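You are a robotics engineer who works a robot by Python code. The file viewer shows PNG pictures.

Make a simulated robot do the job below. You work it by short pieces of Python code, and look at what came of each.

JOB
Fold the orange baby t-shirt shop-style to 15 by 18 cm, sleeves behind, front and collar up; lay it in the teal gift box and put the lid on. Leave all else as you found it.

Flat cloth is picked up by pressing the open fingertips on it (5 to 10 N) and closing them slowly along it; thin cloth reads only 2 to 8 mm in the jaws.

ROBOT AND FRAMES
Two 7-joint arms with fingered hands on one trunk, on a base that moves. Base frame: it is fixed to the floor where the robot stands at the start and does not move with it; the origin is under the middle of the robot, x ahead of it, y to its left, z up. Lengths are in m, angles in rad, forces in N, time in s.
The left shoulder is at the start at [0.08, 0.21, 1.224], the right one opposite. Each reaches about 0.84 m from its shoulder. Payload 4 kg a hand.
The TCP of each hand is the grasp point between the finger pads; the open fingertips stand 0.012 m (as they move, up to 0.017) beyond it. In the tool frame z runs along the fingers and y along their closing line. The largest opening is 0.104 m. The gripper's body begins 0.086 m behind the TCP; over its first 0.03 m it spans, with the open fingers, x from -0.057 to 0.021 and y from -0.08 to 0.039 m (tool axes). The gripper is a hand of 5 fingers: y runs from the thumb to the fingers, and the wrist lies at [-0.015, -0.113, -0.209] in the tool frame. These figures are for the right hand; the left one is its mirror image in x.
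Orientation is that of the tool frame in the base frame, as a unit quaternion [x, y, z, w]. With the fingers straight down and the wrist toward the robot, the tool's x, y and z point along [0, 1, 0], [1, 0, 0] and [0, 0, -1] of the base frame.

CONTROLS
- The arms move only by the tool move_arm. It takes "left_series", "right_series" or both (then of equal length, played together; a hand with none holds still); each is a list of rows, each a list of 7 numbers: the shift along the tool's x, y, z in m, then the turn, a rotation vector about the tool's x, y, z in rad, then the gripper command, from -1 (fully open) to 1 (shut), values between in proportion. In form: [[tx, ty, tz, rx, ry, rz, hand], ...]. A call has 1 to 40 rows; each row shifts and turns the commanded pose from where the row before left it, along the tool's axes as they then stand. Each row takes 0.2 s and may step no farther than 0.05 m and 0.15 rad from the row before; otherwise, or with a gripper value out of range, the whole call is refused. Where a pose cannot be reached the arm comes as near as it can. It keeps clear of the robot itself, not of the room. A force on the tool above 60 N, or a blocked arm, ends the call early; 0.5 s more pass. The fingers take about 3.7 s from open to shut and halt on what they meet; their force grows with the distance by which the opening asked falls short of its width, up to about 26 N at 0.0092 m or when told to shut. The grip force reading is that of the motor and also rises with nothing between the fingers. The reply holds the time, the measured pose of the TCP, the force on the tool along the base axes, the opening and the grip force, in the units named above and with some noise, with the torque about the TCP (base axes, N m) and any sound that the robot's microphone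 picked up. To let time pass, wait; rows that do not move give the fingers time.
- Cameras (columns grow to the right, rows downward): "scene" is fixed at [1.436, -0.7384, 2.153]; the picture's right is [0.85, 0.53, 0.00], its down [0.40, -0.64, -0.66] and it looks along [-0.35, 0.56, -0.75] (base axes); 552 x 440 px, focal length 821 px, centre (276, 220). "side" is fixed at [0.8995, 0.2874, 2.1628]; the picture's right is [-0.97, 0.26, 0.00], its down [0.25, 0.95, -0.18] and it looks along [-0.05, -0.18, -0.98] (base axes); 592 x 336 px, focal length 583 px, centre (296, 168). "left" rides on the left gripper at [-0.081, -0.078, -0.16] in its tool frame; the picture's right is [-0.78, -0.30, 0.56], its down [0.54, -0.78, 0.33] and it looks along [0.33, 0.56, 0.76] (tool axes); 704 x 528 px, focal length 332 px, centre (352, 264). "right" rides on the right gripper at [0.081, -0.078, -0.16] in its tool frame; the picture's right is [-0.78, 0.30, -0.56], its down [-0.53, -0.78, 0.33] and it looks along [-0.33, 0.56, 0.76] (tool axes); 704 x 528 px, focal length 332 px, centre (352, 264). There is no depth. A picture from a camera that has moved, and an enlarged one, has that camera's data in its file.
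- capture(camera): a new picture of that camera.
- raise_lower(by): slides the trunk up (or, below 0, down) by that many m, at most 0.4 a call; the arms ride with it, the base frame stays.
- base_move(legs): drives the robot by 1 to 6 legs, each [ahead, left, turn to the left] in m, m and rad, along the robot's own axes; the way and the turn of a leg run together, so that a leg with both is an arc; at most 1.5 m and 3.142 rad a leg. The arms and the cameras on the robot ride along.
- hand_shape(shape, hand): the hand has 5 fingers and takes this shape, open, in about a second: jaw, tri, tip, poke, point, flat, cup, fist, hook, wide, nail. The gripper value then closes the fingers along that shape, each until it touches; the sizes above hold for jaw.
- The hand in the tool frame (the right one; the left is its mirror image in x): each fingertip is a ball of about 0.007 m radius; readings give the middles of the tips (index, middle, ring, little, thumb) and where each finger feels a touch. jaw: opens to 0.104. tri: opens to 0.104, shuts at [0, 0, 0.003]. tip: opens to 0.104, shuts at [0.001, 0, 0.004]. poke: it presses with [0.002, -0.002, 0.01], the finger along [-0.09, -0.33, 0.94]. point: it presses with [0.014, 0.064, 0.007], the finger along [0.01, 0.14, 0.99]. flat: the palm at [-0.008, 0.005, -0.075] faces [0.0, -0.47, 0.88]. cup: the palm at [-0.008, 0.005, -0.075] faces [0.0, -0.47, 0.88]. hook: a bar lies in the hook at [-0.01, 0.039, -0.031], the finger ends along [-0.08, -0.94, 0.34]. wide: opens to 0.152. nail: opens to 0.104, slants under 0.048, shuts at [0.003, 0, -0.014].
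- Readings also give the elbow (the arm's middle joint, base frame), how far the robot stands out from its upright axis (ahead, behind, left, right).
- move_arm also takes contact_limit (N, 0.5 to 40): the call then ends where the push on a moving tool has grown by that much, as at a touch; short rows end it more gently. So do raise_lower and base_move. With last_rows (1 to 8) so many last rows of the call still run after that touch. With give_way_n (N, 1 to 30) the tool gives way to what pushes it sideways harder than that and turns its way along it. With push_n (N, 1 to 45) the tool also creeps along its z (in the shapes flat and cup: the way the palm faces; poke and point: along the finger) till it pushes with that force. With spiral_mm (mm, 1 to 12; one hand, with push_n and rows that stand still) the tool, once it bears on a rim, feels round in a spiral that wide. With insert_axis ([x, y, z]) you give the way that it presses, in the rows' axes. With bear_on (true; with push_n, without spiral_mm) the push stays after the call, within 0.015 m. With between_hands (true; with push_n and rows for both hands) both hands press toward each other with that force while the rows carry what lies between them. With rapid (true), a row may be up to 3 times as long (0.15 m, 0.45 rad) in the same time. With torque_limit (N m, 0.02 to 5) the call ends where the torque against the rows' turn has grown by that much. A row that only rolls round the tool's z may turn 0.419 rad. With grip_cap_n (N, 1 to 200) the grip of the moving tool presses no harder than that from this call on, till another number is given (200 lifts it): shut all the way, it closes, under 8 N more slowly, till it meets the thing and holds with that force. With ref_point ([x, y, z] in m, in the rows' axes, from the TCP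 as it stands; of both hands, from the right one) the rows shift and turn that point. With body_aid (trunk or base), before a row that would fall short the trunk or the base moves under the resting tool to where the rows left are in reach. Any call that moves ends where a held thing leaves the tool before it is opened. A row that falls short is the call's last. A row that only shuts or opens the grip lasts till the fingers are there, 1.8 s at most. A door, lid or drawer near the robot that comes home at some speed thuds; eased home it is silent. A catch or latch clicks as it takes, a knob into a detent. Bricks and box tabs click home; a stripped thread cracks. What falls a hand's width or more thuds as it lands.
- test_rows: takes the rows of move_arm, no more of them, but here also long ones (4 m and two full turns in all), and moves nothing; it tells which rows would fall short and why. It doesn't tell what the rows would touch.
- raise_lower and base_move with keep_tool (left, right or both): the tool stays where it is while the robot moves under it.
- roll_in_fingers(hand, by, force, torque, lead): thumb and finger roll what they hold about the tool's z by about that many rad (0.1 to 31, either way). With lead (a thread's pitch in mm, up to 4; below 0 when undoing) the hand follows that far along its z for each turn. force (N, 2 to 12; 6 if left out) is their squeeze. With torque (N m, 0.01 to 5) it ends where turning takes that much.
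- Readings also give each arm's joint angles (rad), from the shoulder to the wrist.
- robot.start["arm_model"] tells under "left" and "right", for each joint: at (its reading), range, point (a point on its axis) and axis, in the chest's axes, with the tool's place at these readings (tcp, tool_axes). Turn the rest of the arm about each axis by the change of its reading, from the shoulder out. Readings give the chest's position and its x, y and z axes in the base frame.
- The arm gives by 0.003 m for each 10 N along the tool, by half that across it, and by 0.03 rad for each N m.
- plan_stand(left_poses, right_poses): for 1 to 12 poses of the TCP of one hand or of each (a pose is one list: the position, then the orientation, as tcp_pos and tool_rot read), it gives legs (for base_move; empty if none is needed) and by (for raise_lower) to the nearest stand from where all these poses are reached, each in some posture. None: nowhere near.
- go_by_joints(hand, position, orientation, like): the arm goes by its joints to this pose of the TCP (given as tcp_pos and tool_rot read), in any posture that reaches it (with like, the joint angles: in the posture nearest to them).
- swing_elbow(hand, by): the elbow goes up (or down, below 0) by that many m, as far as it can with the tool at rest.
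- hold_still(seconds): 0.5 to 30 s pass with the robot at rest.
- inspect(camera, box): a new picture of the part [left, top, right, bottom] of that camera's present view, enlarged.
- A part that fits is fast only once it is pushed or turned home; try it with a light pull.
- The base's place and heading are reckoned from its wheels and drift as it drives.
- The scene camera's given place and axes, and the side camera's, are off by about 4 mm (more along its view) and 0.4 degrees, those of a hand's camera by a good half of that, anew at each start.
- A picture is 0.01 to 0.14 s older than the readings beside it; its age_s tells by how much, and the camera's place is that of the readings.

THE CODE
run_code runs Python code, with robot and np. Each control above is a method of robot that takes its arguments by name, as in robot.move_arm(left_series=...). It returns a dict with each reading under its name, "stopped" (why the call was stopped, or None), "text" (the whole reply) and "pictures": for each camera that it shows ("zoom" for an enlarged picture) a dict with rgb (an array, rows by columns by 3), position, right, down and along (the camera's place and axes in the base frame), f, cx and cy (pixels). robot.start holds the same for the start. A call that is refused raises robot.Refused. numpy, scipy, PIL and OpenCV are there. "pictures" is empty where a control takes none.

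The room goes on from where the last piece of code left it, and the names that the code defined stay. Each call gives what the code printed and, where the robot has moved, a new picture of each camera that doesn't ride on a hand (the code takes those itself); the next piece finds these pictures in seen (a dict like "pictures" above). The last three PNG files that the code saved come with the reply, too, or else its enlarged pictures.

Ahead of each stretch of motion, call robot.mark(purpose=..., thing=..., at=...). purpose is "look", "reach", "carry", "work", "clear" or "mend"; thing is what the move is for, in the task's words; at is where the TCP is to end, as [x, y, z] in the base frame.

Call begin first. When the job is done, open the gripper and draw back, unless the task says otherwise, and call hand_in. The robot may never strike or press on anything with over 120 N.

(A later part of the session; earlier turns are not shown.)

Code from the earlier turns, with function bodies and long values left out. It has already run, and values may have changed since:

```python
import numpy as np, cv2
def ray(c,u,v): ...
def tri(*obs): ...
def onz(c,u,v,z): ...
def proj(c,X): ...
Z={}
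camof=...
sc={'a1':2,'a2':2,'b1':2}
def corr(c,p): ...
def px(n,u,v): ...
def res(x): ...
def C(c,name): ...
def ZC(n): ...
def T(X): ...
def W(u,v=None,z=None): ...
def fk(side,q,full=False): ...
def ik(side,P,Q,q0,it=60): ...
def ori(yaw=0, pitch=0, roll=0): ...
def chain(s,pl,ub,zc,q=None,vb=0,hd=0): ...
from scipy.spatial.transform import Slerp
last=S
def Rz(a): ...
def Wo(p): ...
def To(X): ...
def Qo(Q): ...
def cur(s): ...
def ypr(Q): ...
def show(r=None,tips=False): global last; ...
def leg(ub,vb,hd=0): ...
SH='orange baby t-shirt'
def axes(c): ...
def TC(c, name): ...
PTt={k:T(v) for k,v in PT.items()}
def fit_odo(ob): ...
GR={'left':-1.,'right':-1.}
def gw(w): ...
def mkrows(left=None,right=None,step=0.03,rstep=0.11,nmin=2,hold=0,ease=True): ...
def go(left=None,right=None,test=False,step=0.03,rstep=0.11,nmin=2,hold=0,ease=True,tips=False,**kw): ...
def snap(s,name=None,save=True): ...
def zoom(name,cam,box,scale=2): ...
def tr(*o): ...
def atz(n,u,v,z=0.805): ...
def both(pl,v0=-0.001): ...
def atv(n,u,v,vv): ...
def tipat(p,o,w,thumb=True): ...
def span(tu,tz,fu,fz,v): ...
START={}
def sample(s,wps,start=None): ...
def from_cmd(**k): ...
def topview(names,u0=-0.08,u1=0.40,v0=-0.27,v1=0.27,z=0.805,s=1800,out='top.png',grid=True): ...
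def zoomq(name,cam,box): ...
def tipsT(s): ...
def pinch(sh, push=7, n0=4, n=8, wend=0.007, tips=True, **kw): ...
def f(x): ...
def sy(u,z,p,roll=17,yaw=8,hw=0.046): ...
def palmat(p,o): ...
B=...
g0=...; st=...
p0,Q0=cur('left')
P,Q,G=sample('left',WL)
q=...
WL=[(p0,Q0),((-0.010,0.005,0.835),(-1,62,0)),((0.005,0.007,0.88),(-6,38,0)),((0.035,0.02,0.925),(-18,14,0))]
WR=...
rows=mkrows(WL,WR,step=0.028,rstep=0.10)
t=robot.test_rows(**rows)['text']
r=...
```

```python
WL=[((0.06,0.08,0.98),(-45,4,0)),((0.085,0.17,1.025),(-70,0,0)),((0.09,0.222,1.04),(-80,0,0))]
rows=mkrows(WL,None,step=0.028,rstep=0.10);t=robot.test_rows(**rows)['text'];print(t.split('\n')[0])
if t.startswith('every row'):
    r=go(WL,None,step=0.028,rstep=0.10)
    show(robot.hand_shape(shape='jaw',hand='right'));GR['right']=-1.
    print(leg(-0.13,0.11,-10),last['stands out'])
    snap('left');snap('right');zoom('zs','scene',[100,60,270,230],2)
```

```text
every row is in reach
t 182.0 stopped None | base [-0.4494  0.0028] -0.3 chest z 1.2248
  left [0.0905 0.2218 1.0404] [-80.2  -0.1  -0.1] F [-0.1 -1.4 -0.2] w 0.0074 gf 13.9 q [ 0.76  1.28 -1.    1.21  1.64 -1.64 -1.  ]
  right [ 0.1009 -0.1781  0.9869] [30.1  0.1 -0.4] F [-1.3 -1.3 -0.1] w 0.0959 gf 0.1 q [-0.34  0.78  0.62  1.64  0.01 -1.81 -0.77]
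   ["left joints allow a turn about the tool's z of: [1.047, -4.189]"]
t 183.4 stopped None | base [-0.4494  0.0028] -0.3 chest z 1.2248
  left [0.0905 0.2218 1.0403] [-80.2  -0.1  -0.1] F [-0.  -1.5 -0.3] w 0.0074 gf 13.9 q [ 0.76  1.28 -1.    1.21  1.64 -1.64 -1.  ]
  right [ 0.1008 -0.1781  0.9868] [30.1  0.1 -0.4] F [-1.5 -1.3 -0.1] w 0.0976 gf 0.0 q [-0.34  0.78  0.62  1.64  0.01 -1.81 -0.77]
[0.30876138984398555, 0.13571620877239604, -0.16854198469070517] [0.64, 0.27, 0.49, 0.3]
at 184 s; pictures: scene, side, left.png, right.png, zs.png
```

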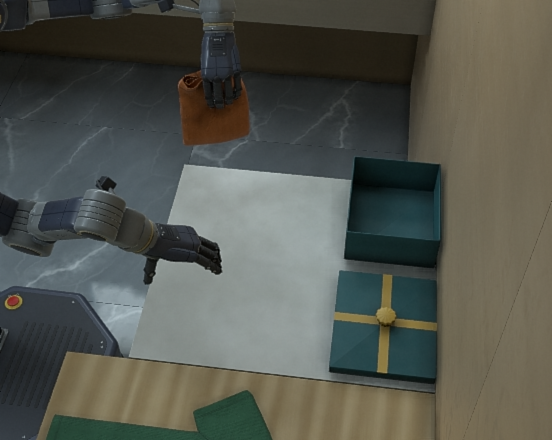

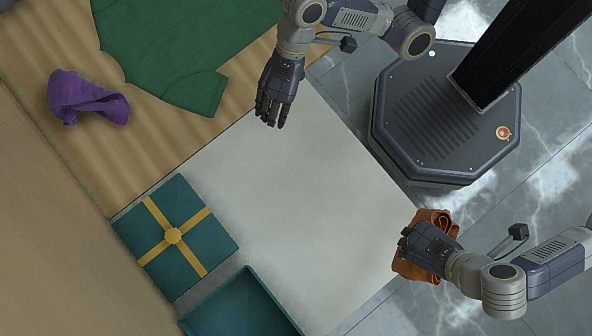

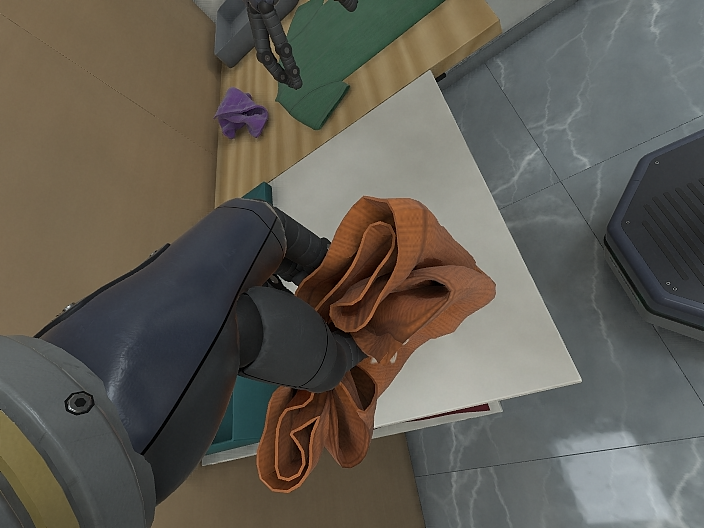

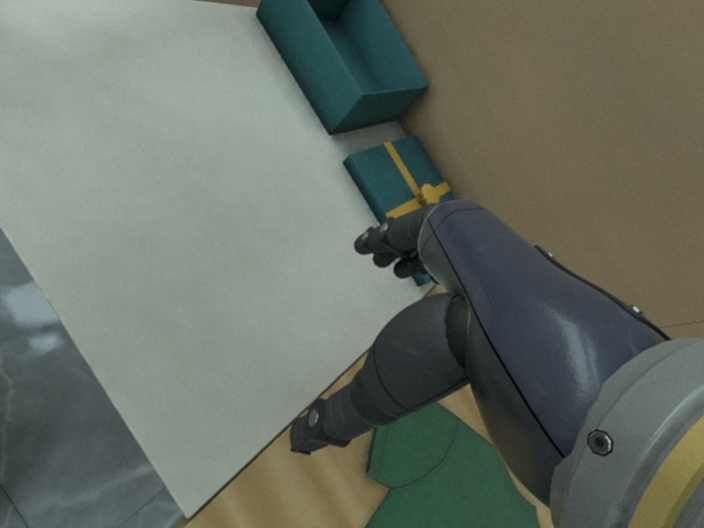

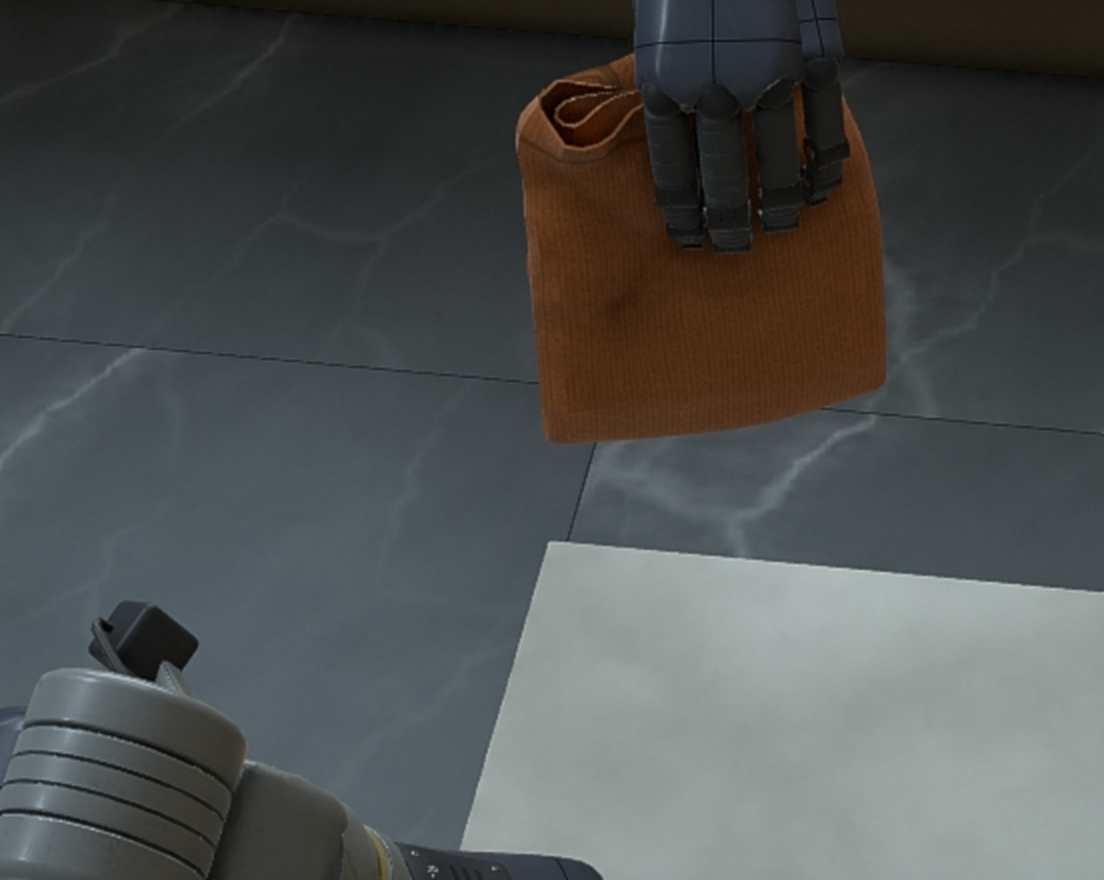

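```python
Z['d1']=seen['side'];camof['d1']='side';sc['d1']=1
cf=[atz('d1',453,77,0.25),atz('d1',487,113,0.25)];print('column front',cf,'base front',atz('d1',372,140,0.22),atz('d1',405,178,0.22))
if max(c_[0] for c_ in cf)+0.32<-0.04:
    robot.mark(purpose='carry',thing=SH,at=Wo([0.44,0.235,1.04]).tolist())
    show(robot.base_move(legs=[leg(-0.13,0.11,-10)]))
    snap('left');snap('right');zoom('zs','scene',[290,60,490,300],2)
```

```text
column front [array([-0.5276, -0.0686,  0.25  ]), array([-0.532,  0.1  ,  0.25 ])] base front [-0.174 -0.077  0.22 ] [-0.1754  0.0938  0.22  ]
t 186.7 stopped None | base [-0.1321  0.1098] -10.0 chest z 1.2248
  left [0.4443 0.2307 1.0398] [-90.2  -0.1  -0.1] F [-1.3 -1.4  0.2] w 0.0074 gf 14.2 q [ 0.76  1.28 -1.    1.21  1.64 -1.64 -1.  ]
  right [ 0.3845 -0.1651  0.9865] [20.  -0.  -0.5] F [-0.6  0.5  1.5] w 0.0983 gf 0.0 q [-0.34  0.78  0.62  1.63  0.01 -1.81 -0.77]
at 187 s; pictures: scene, side, left.png, right.png, zs.png
```

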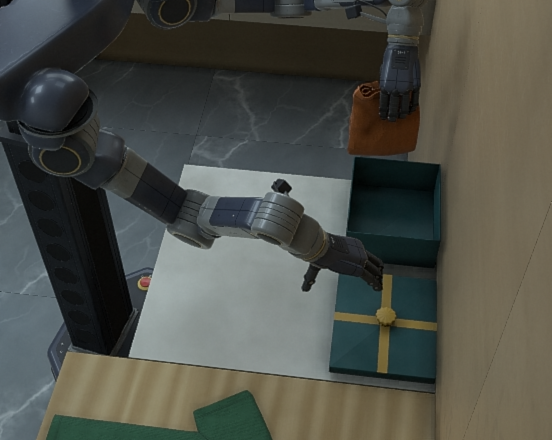

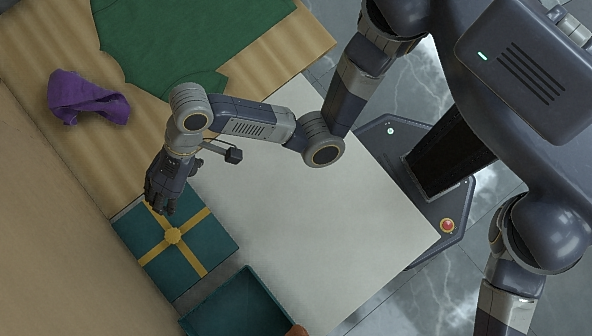

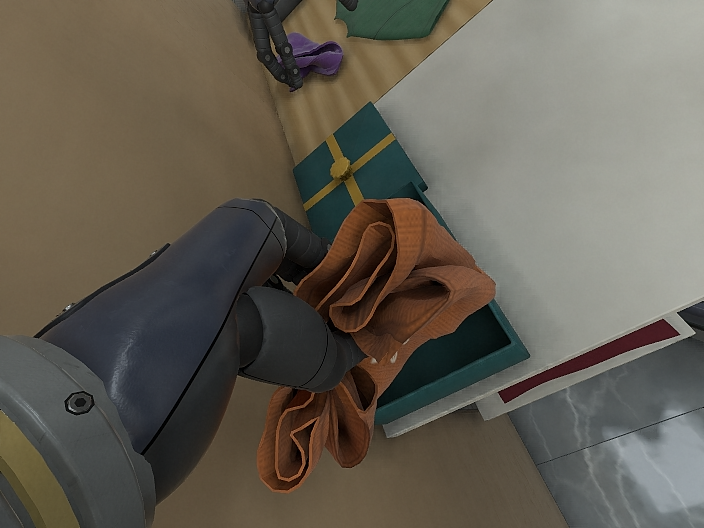

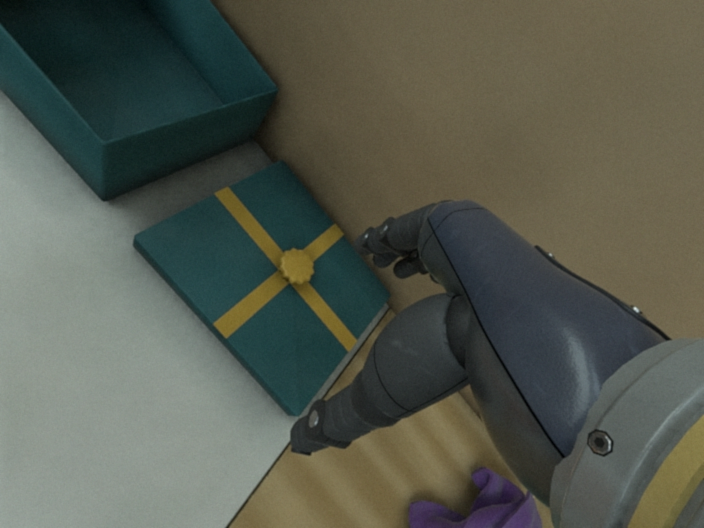

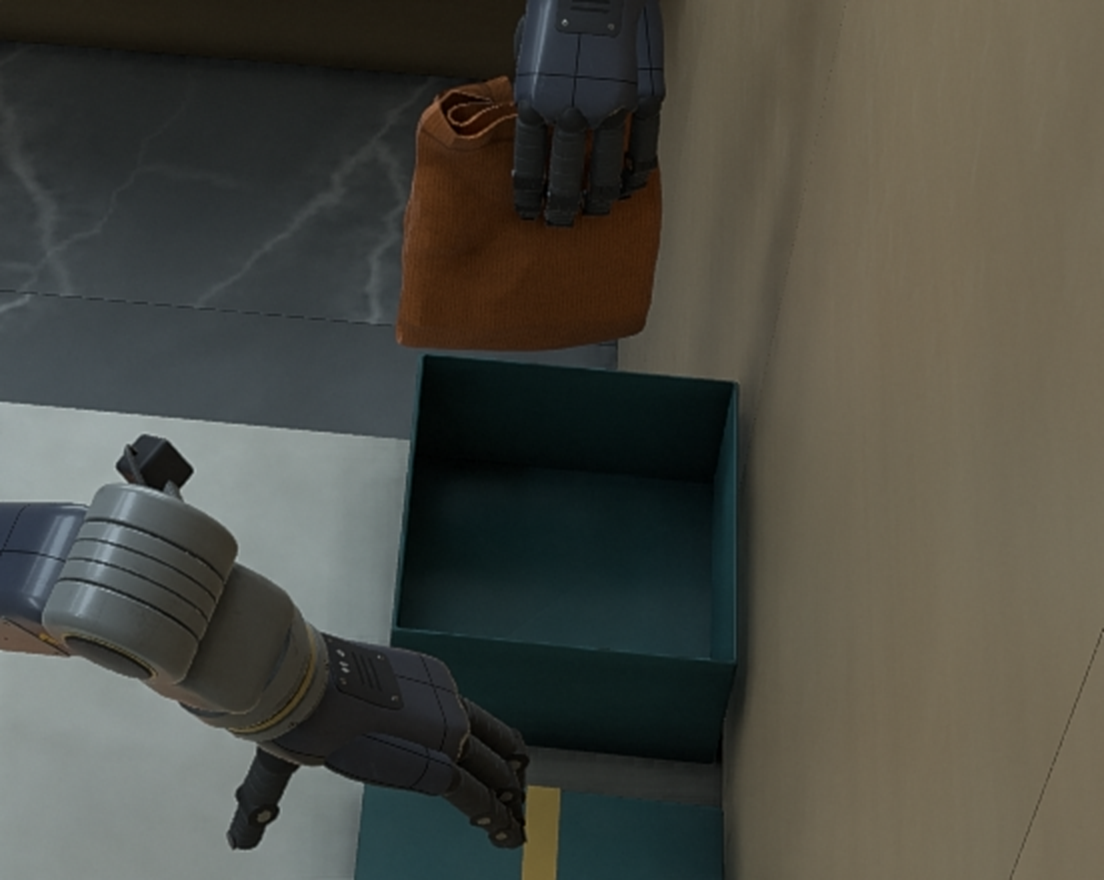

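```python
L,Rr=Z['left'],Z['right']
PTt['boxb_nr']=np.array([0.3862,0.030,0.8013])
fit_odo([(Rr,'right','box_nr',103,142),(Rr,'right','boxb_nr',104,200),(Rr,'right','box_fr',278,90),(Rr,'right','lid_nl',134,236),(Rr,'right','lid_fl',282,161),(Rr,'right','lid_fr',392,297),(Rr,'right','bow',296,266),
(L,'left','lid_nr',369,102),(L,'left','lid_fr',293,169),(L,'left','box_nl',530,356),(L,'left','box_nr',412,182)])
show()
zoom('zd','side',[230,260,340,336],1)
print('near corner',tr(('zs',399,342),('left',495,289)))
print('far corner at z',[atz('zs',643,333,z) for z in (0.93,0.94)])
zoom('zl','left',[230,180,540,500],1)
```

```text
[ -1.3  -1.6  -1.9   1.5   1.3  -2.   -0.5  -0.4   0.5  -2.5   0.6  -2.7
   2.7  -1.5   2.   -2.   -2.5  -1.6 -16.3  -9.8  -1.1  -2.8] [ 0.0025 -0.0018  0.     -0.0063]
t 186.7 stopped None | base [-0.1345  0.1041] -9.7 chest z 1.2248
  left [0.4411 0.2284 1.0398] [-89.8  -0.1  -0.1] F [-1.3 -1.4  0.2] w 0.0074 gf 14.2 q [ 0.76  1.28 -1.    1.21  1.64 -1.64 -1.  ]
  right [ 0.3838 -0.1677  0.9865] [20.4 -0.  -0.5] F [-0.6  0.5  1.5] w 0.0983 gf 0.0 q [-0.34  0.78  0.62  1.63  0.01 -1.81 -0.77]
near corner (array([0.3724, 0.21  , 0.9337]), [0.0007, 0.0007])
far corner at z [array([0.5124, 0.2401, 0.93  ]), array([0.5114, 0.2296, 0.94  ])]
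at 187 s; pictures: zd.png, zl.png
```

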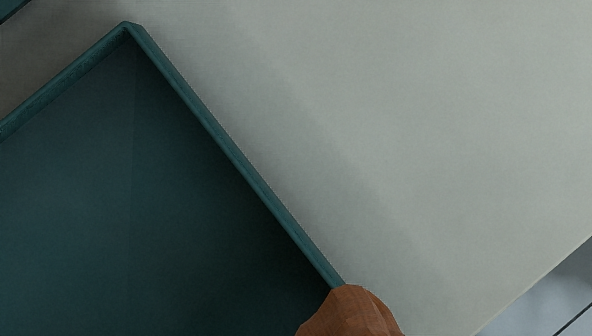

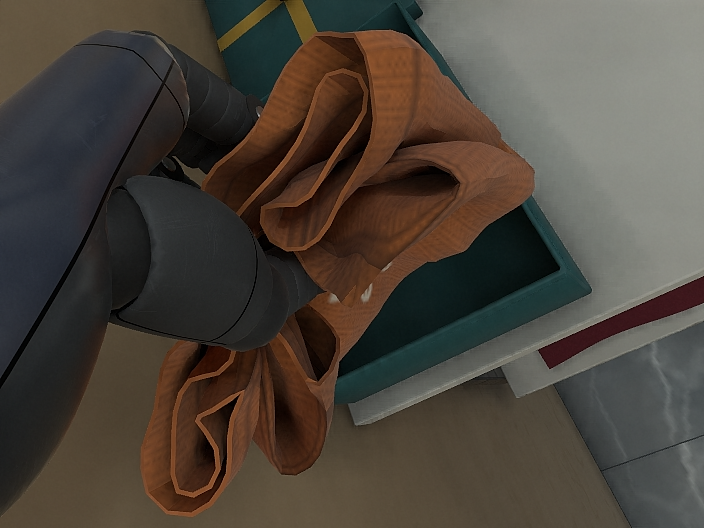

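```python
WL=[((0.474,0.20,1.025),(-96,-5,0)),((0.477,0.193,0.98),(-97,-10,0)),((0.477,0.189,0.932),(-97,-14,0))]
W2=[((0.477,0.183,0.905),(-96,-18,0)),((0.477,0.15,0.885),(-94,-22,0)),((0.477,0.125,0.848),(-91,-24,0))]
go(WL+W2,None,test=True)
r=go(WL,None,step=0.018,rstep=0.06)
snap('left');snap('right');zoom('zs','scene',[320,110,470,290],2)
```

```text
11 rows every row is in reach
left fingertips at the last pose, as now bent (base frame): [[1.039, 0.348, 0.84], [1.053, 0.355, 0.841], [1.068, 0.363, 0.847], [1.084, 0.364, 0.857], [1.034, 0.363, 0.849]]
t 189.7 stopped None | base [-0.1345  0.1041] -9.7 chest z 1.2246
  left [0.4764 0.1887 0.9324] [-96.9 -14.   -0.1] F [ 1.4 -0.7  0.8] w 0.0072 gf 13.6 q [ 0.5   1.25 -1.17  0.93  1.45 -1.52 -1.17]
  right [ 0.383  -0.1679  0.9869] [20.4  0.1 -0.5] F [-0.6  0.6  1.5] w 0.0983 gf 0.1 q [-0.34  0.78  0.62  1.64  0.01 -1.81 -0.77]
   ["left joints allow a turn about the tool's z of: [0.698, -2.618]"]
at 191 s; pictures: scene, side, left.png, right.png, zs.png
```

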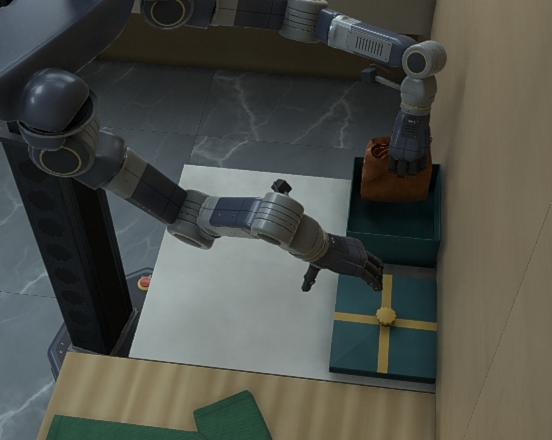

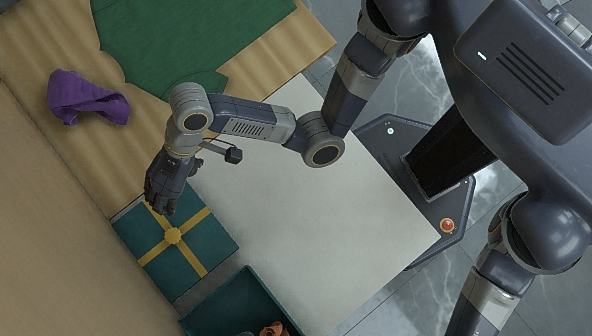

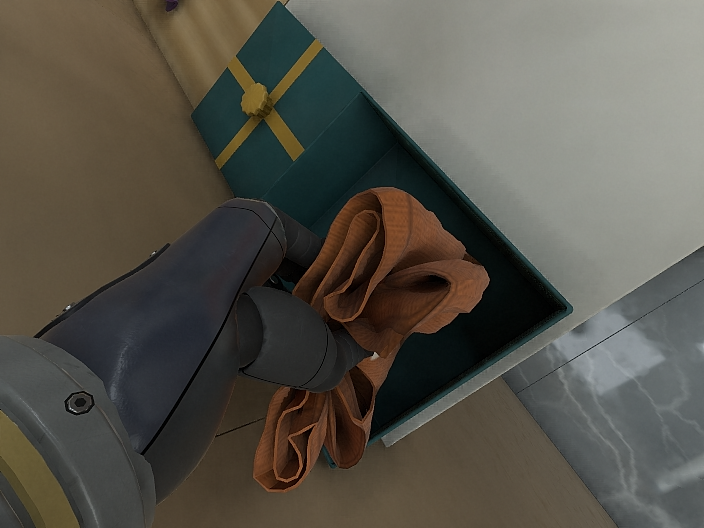

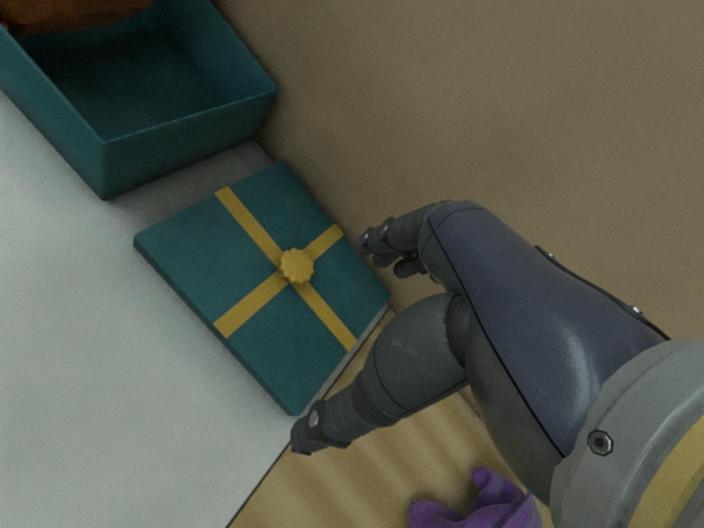

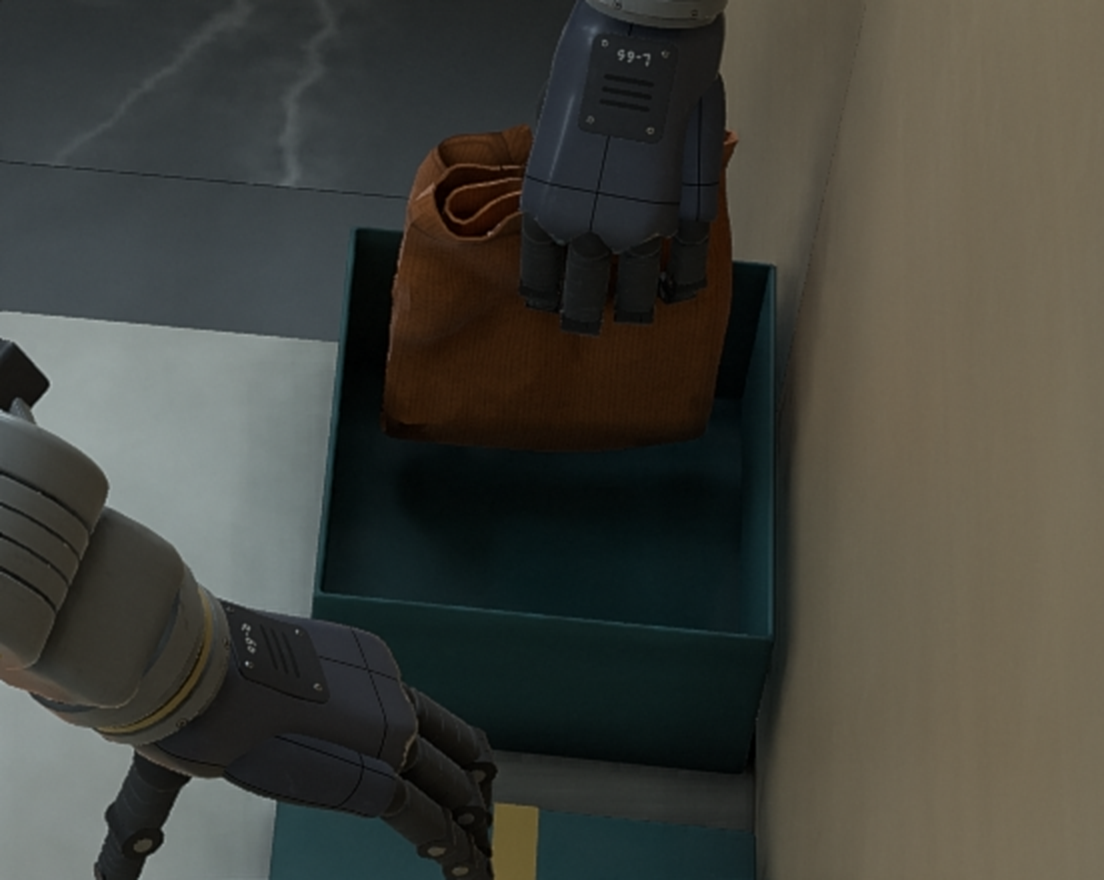

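```python
for z in (0.825,0.832): print(z,atz('zs',386,435,z),atz('zs',560,451,z),atz('zs',703,436,z))
print(tr(('zs',386,432),('right',12,34)),tr(('zs',704,432),('right',152,3)))
print('box corners',atz('zs',354,228,0.893),atz('zs',777,265,0.893),atz('zs',313,593,0.893),atz('zs',773,639,0.893))
print('floor far-left',atz('zs',743,400,0.803))
```

```text
0.825 [0.4101 0.1836 0.825 ] [0.4875 0.1843 0.825 ] [0.5505 0.2019 0.825 ]
0.832 [0.41   0.1771 0.832 ] [0.487  0.1778 0.832 ] [0.5496 0.1953 0.832 ]
(array([0.4098, 0.1688, 0.8414]), [0.0011, 0.0011]) (array([0.5485, 0.1864, 0.8447]), [0.0003, 0.0003])
box corners [0.3866 0.2434 0.893 ] [0.5729 0.2452 0.893 ] [0.3855 0.0294 0.893 ] [0.5723 0.03   0.893 ]
floor far-left [0.5709 0.2474 0.803 ]
at 191 s; pictures: none, as the robot has not moved
```

```python
W2=[((0.477,0.203,0.918),(-98,-18,0)),((0.477,0.200,0.903),(-98,-21,0)),((0.477,0.172,0.893),(-96,-24,0)),((0.477,0.143,0.872),(-94,-25,0))]
go(W2+[((0.477,0.125,0.846),(-92,-24,0))],None,test=True)
r=go(W2,None,step=0.01,rstep=0.05)
snap('left');snap('right');zoom('zs','scene',[320,110,470,290],2)
```

```text
6 rows every row is in reach
left fingertips at the last pose, as now bent (base frame): [[1.039, 0.349, 0.838], [1.053, 0.355, 0.838], [1.068, 0.363, 0.845], [1.084, 0.364, 0.854], [1.035, 0.364, 0.847]]
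t 194.1 stopped None | base [-0.1345  0.1041] -9.7 chest z 1.2256
  left [0.4777 0.1437 0.8722] [-94.1 -24.9  -0. ] F [-0.2 -0.7  2.1] w 0.007 gf 13.8 q [ 0.29  1.22 -1.28  0.79  1.3  -1.41 -1.03]
  right [ 0.383  -0.1683  0.9868] [20.4  0.1 -0.5] F [-0.7  0.8  0.9] w 0.0983 gf 0.0 q [-0.34  0.78  0.63  1.64  0.01 -1.8  -0.78]
   ["left joints allow a turn about the tool's z of: [0.524, -2.967]"]
at 197 s; pictures: scene, side, left.png, right.png, zs.png
```

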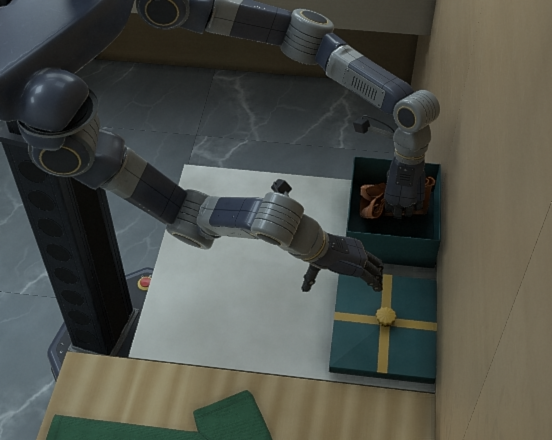

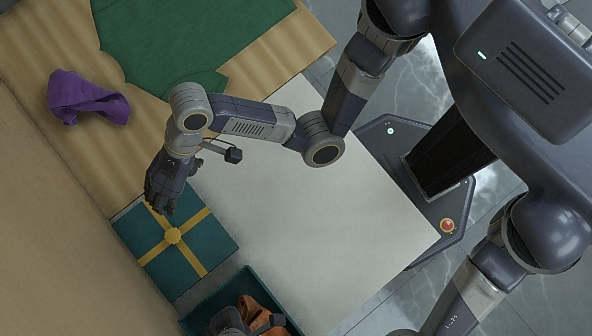

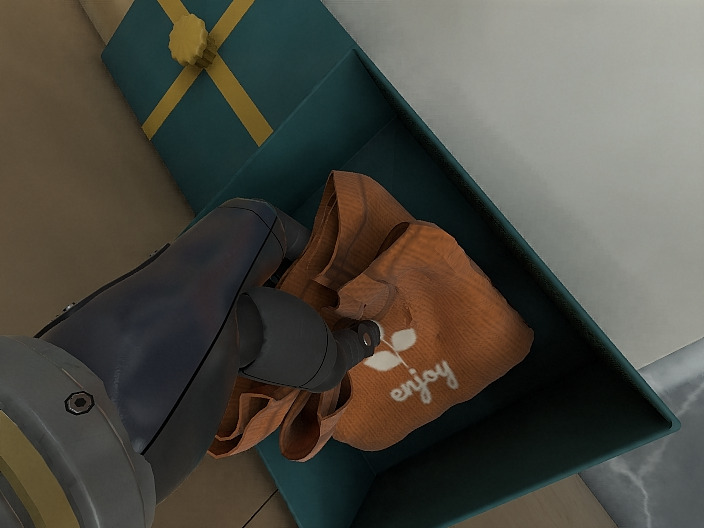

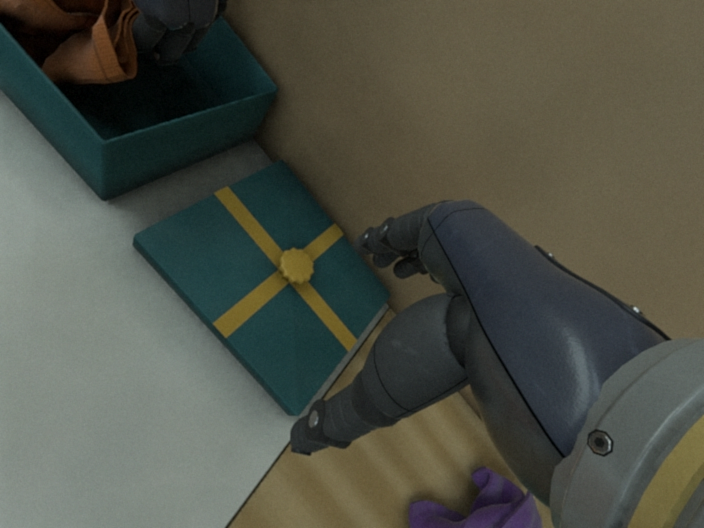

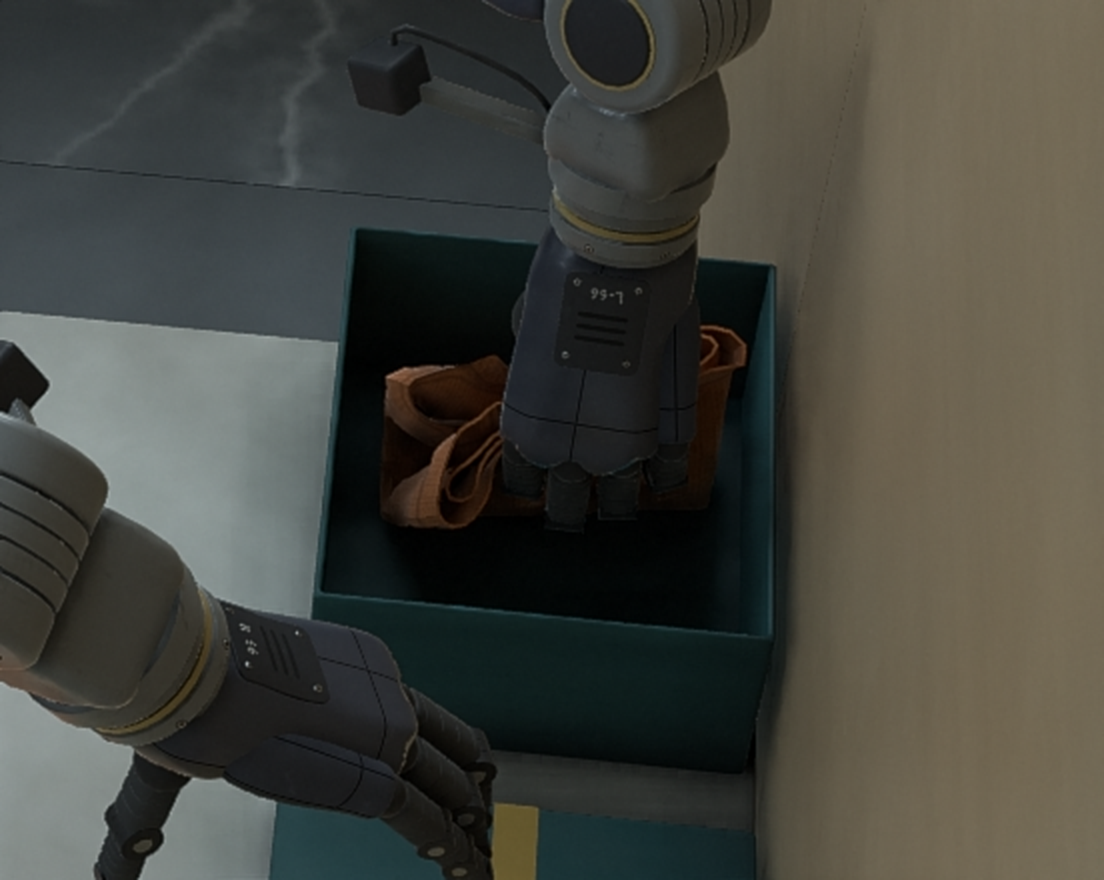

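```python
show()
for z in (0.812,0.82): print(z,atz('left',533,340,z),atz('left',500,378,z),atz('left',440,410,z),atz('left',375,451,z),atz('left',335,437,z))
print('box rim',atz('left',681,428,0.893),atz('left',357,42,0.893),'floor corners',atz('left',398,117,0.803),atz('left',374,476,0.803))
```

```text
t 194.1 stopped None | base [-0.1345  0.1041] -9.7 chest z 1.2256
  left [0.4777 0.1437 0.8722] [-94.1 -24.9  -0. ] F [-0.2 -0.7  2.1] w 0.007 gf 13.8 q [ 0.29  1.22 -1.28  0.79  1.3  -1.41 -1.03]
  right [ 0.383  -0.1683  0.9868] [20.4  0.1 -0.5] F [-0.7  0.8  0.9] w 0.0983 gf 0.0 q [-0.34  0.78  0.63  1.64  0.01 -1.8  -0.78]
   ["left joints allow a turn about the tool's z of: [0.524, -2.967]"]
0.812 [0.4103 0.2118 0.812 ] [0.4418 0.2221 0.812 ] [0.4897 0.2216 0.812 ] [0.5529 0.225  0.812 ] [0.5778 0.2016 0.812 ]
0.82 [0.4099 0.2098 0.82  ] [0.4403 0.2198 0.82  ] [0.4866 0.2193 0.82  ] [0.5477 0.2225 0.82  ] [0.5717 0.1999 0.82  ]
box rim [0.3843 0.2429 0.893 ] [0.3839 0.03   0.893 ] floor corners [0.3876 0.0309 0.803 ] [0.5717 0.2436 0.803 ]
at 197 s; pictures: none, as the robot has not moved
```

```python
print(GR, cur('left'), cur('right'))
print(tipsT('left'))
snap('left'); snap('right')
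```

```text
{'left': 1.0, 'right': -1.0} (array([0.4777, 0.1437, 0.8722]), array([[ 0.9974, -0.0656,  0.03  ],
       [-0.0721, -0.905 ,  0.4193],
       [-0.0004, -0.4204, -0.9073]])) (array([ 0.383 , -0.1683,  0.9868]), array([[-0.3481,  0.9375,  0.004 ],
       [ 0.9374,  0.3481, -0.0072],
       [-0.0081,  0.0013, -1.    ]]))
[[0.4722 0.1348 0.8637]
 [0.4888 0.1353 0.8643]
 [0.5055 0.1356 0.8697]
 [0.519  0.1295 0.8801]
 [0.4768 0.151  0.8741]]
at 201 s; pictures: left.png, right.png
```

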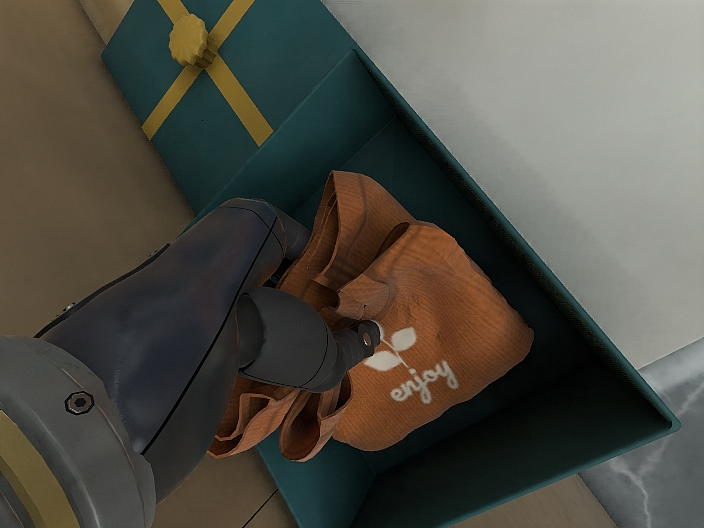

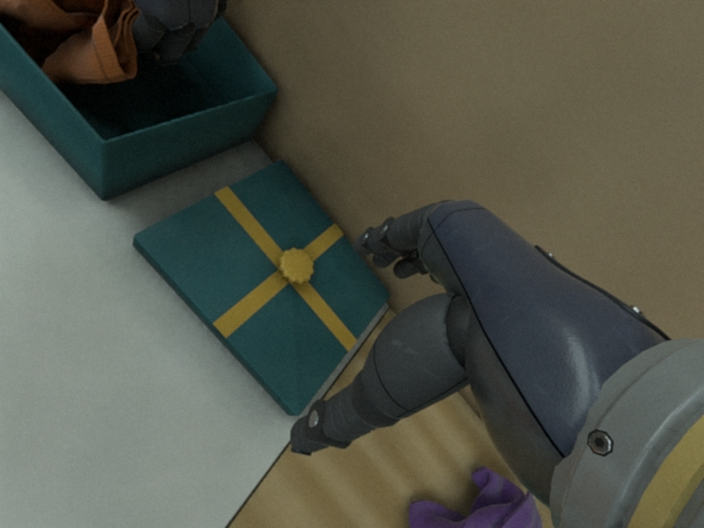

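```python
tgt=(0.477,0.124,0.846)
robot.mark(purpose='carry',thing=SH,at=Wo(tgt).tolist())
r=go(left=[((0.477,0.133,0.860),(-93.5,-24,0)),(tgt,(-93,-23,0))],step=0.008,contact_limit=8,tips=True)
print(tipsT('left'))
snap('left'); zoom('zs','scene',[320,110,470,290],1)
snap('right')
```

```text
t 203.4 stopped None | base [-0.1345  0.1041] -9.7 chest z 1.2256
  left [0.4762 0.1239 0.8455] [-92.8 -23.2  -0. ] F [-0.2 -1.4  0.6] w 0.007 gf 13.8 q [ 0.24  1.18 -1.27  0.73  1.3  -1.34 -1.03]
      [[-0.0049, 0.012, 0.0038], [0.0116, 0.0102, 0.004], [0.0283, 0.0065, -0.0003], [0.0422, 0.0068, -0.0119], [-0.0015, -0.0074, 0.0013]]
  right [ 0.383  -0.1683  0.9868] [20.4  0.1 -0.5] F [-0.6  0.7  1. ] w 0.0983 gf 0.0 q [-0.34  0.78  0.63  1.64  0.01 -1.8  -0.77]
      [[0.0062, 0.0572, 0.0033], [-0.0113, 0.059, 0.0038], [-0.0278, 0.0586, 0.0006], [-0.043, 0.0568, -0.0192], [0.0003, -0.0608, 0.0019]]
   ["left joints allow a turn about the tool's z of: [0.349, -2.793]"]
[[0.4709 0.1146 0.8373]
 [0.4874 0.1155 0.8378]
 [0.5042 0.1164 0.8432]
 [0.5178 0.1109 0.8537]
 [0.4751 0.1313 0.8472]]
at 206 s; pictures: scene, side, left.png, zs.png, right.png
```

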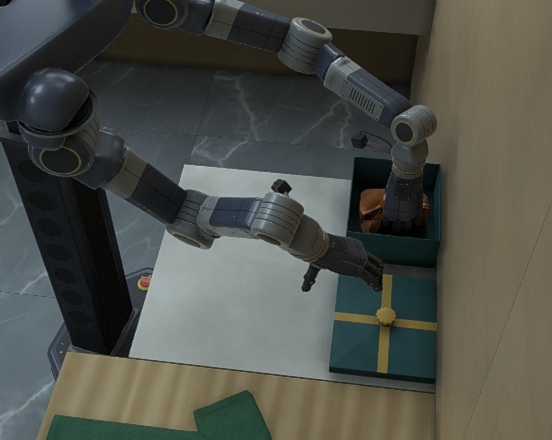

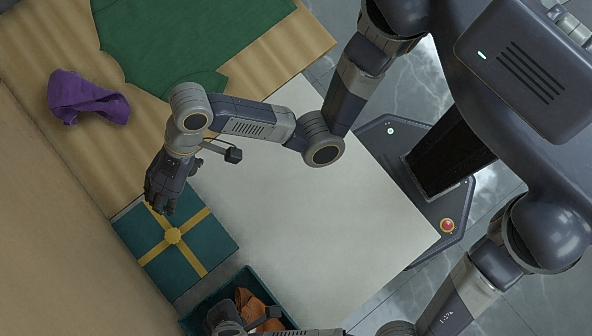

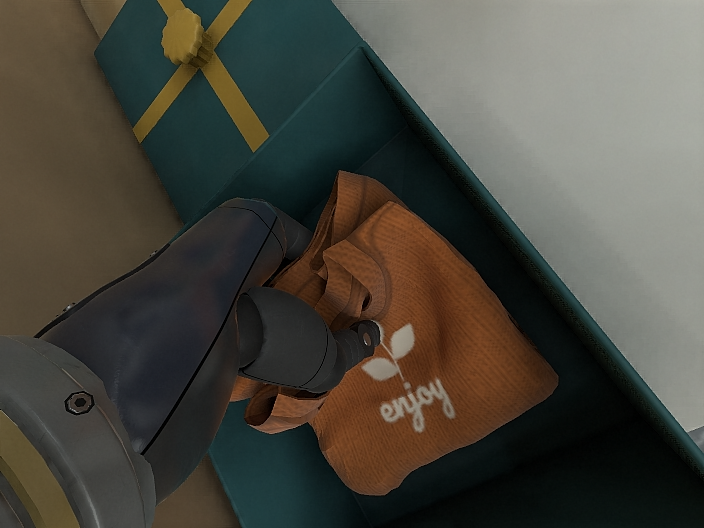

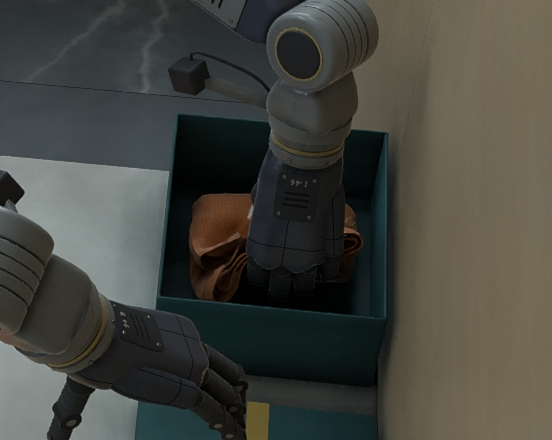

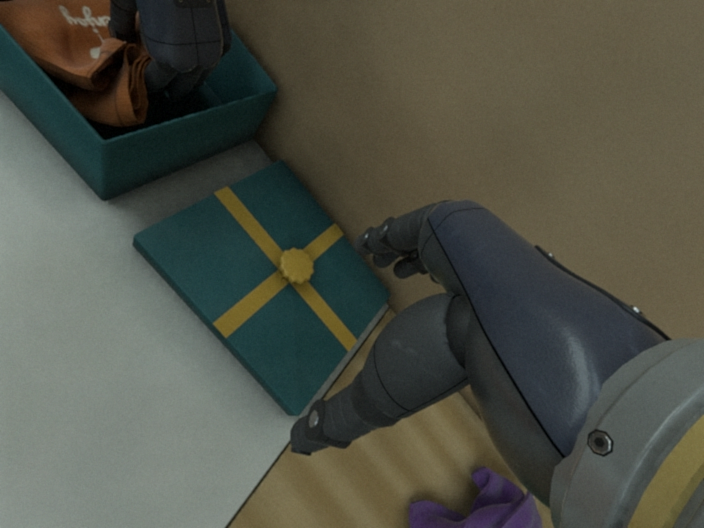

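```python
for px,py in [(558,378),(553,395),(385,494),(360,492),(470,440)]:
    print((px,py),atz('left',px,py,0.807),atz('left',px,py,0.815))
zoom('zr','right',[0,0,280,210],1)
topview(['left'],0.36,0.60,0.0,0.28,0.808,2600,'top.png')
```

```text
Traceback (most recent call last):
  File "code91", line 2, in <module>
    print((px,py),atz('left',px,py,0.807),atz('left',px,py,0.815))
                  ~~~^^^^^^^^^^^^^^^^^^^^
  File "code10", line 62, in atz
    def atz(n,u,v,z=0.805): return onz(TC(Z[n],camof[n]),*px(n,u,v),z)
                                                          ~~^^^^^^^
TypeError: 'int' object is not callable
at 206 s; pictures: none, as the robot has not moved
```

```python
def px(n,u,v): return (u+.5)/sc[n],(v+.5)/sc[n]
for a_,b_ in [(558,378),(553,395),(385,494),(360,492),(470,440)]:
    print((a_,b_),atz('left',a_,b_,0.807),atz('left',a_,b_,0.815))
zoom('zr','right',[0,0,280,210],1)
topview(['left'],0.36,0.60,0.0,0.28,0.808,2600,'top.png')
```

```text
(558, 378) [0.4079 0.2076 0.807 ] [0.4075 0.205  0.815 ]
(553, 395) [0.4156 0.2143 0.807 ] [0.4149 0.2114 0.815 ]
(385, 494) [0.5443 0.2256 0.807 ] [0.5389 0.2223 0.815 ]
(360, 492) [0.5615 0.2181 0.807 ] [0.5554 0.215  0.815 ]
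(470, 440) [0.4716 0.2174 0.807 ] [0.4689 0.2144 0.815 ]
at 208 s; pictures: zr.png, top.png
```

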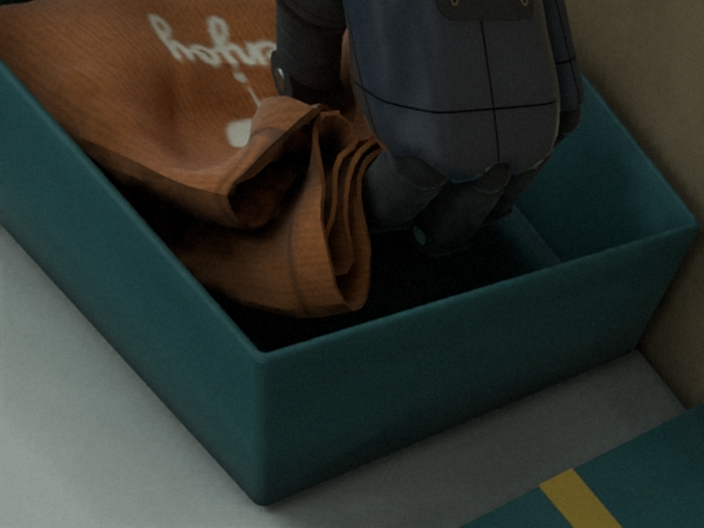

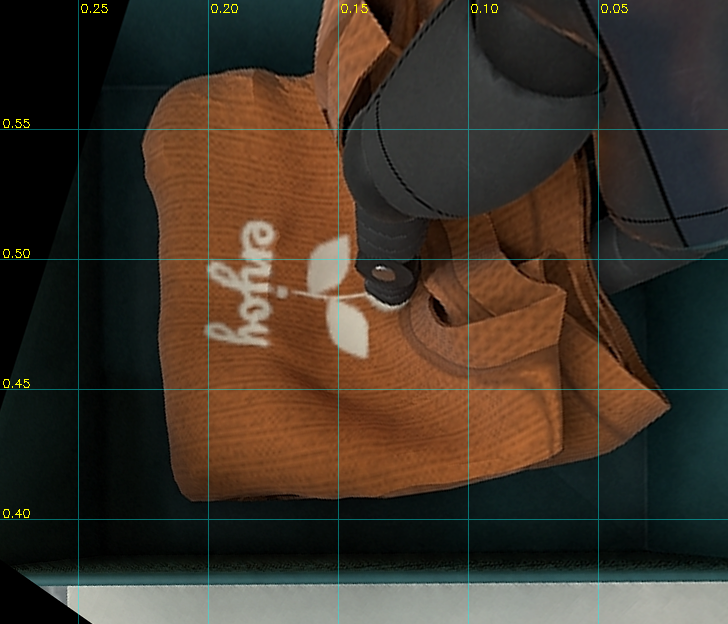

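```python
print(last['left_fingertips'])
w1=((0.476,0.128,0.836),(-92,-22,0),1.0)
go(left=[w1],test=True)
W=[w1,tipat((0.476,0.136,0.834),(-91.5,-14,0),0.022),tipat((0.476,0.136,0.831),(-91,-3,0),0.042),tipat((0.476,0.136,0.828),(-91,8,0),0.060)]
for w in W: print(w)
go(left=W,test=True,step=0.006,rstep=0.05)
```

```text
[[-0.0049, 0.012, 0.0038], [0.0116, 0.0102, 0.004], [0.0283, 0.0065, -0.0003], [0.0422, 0.0068, -0.0119], [-0.0015, -0.0074, 0.0013]]
2 rows every row is in reach
left fingertips at the last pose, as now bent (base frame): [[1.037, 0.35, 0.828], [1.051, 0.357, 0.829], [1.066, 0.365, 0.835], [1.082, 0.366, 0.845], [1.034, 0.366, 0.837]]
((0.476, 0.128, 0.836), (-92, -22, 0), 1.0)
(array([0.4755, 0.1178, 0.8326]), (-91.5, -14, 0), 0.5769230769230769)
(array([0.4755, 0.1079, 0.8325]), (-91, -3, 0), 0.19230769230769218)
(array([0.4754, 0.0998, 0.8361]), (-91, 8, 0), -0.15384615384615397)
15 rows every row is in reach
left fingertips at the last pose, as now bent (base frame): [[1.049, 0.322, 0.834], [1.063, 0.329, 0.834], [1.077, 0.34, 0.838], [1.091, 0.346, 0.849], [1.045, 0.339, 0.833]]
at 208 s; pictures: scene, side
```

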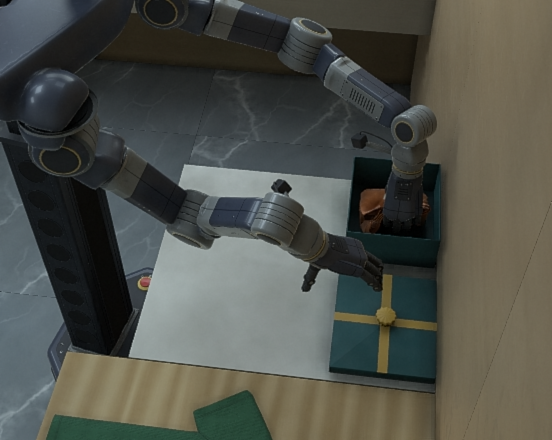

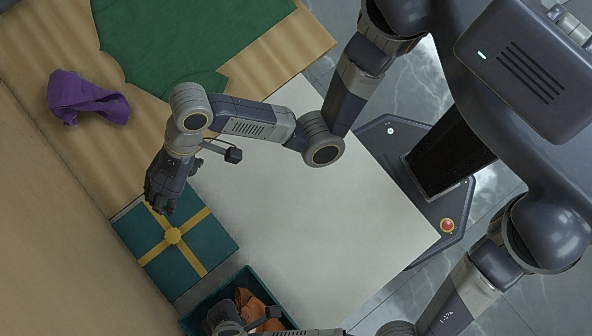

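```python
robot.mark(purpose='carry',thing=SH,at=Wo(w1[0]).tolist())
r=go(left=[w1],step=0.004,nmin=3,tips=True)
snap('left')
topview(['left'],0.36,0.60,0.0,0.28,0.808,2600,'top.png')
```

```text
Traceback (most recent call last):
  File "code94", line 1, in <module>
    robot.mark(purpose='carry',thing=SH,at=Wo(w1[0]).tolist())
                                           ~~^^^^^^^
  File "code9", line 8, in Wo
    def Wo(p): return W(Rz(ODO[3])@(np.array(p,float)-PV)+PV+ODO[:3])
                      ~^^^^^^^^^^^^^^^^^^^^^^^^^^^^^^^^^^^^^^^^^^^^^^
TypeError: 'list' object is not callable
at 208 s; pictures: none, as the robot has not moved
```

```python
import linecache
WP_open=W
ls_=linecache.getlines('code6')
i0=[i for i,l in enumerate(ls_) if l.startswith('def W(')][0]
src=ls_[i0]
for l in ls_[i0+1:]:
    if l.startswith(' '): src+=l
    else: break
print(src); exec(src)
print(Wo(cur('left')[0]), last['left_tcp_pos'])
```

```text
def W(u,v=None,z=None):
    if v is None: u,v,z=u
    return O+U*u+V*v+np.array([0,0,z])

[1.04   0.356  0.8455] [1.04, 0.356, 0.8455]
at 208 s; pictures: none, as the robot has not moved
```

```python
robot.mark(purpose='carry',thing=SH,at=Wo(w1[0]).tolist())
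r=go(left=[w1],step=0.004,nmin=3,tips=True)
snap('left')
topview(['left'],0.36,0.60,0.0,0.28,0.808,2600,'top.png')
```

```text
t 209.1 stopped None | base [-0.1345  0.1041] -9.7 chest z 1.2256
  left [0.4767 0.128  0.836 ] [-92.2 -21.9   0.1] F [ 0.1 -1.9  2.3] w 0.007 gf 13.7 q [ 0.25  1.16 -1.26  0.72  1.3  -1.31 -1.05]
      [[-0.0049, 0.012, 0.0038], [0.0116, 0.0102, 0.004], [0.0283, 0.0065, -0.0003], [0.0422, 0.0068, -0.0119], [-0.0015, -0.0074, 0.0013]]
  right [ 0.3829 -0.1684  0.9868] [20.4  0.1 -0.5] F [-0.6  0.7  1. ] w 0.0983 gf 0.1 q [-0.34  0.78  0.63  1.64  0.01 -1.8  -0.78]
      [[0.0062, 0.0572, 0.0033], [-0.0113, 0.059, 0.0038], [-0.0278, 0.0586, 0.0006], [-0.043, 0.0568, -0.0192], [0.0003, -0.0608, 0.0019]]
   ["left joints allow a turn about the tool's z of: [0.349, -2.793]"]
at 210 s; pictures: scene, side, left.png, top.png
```

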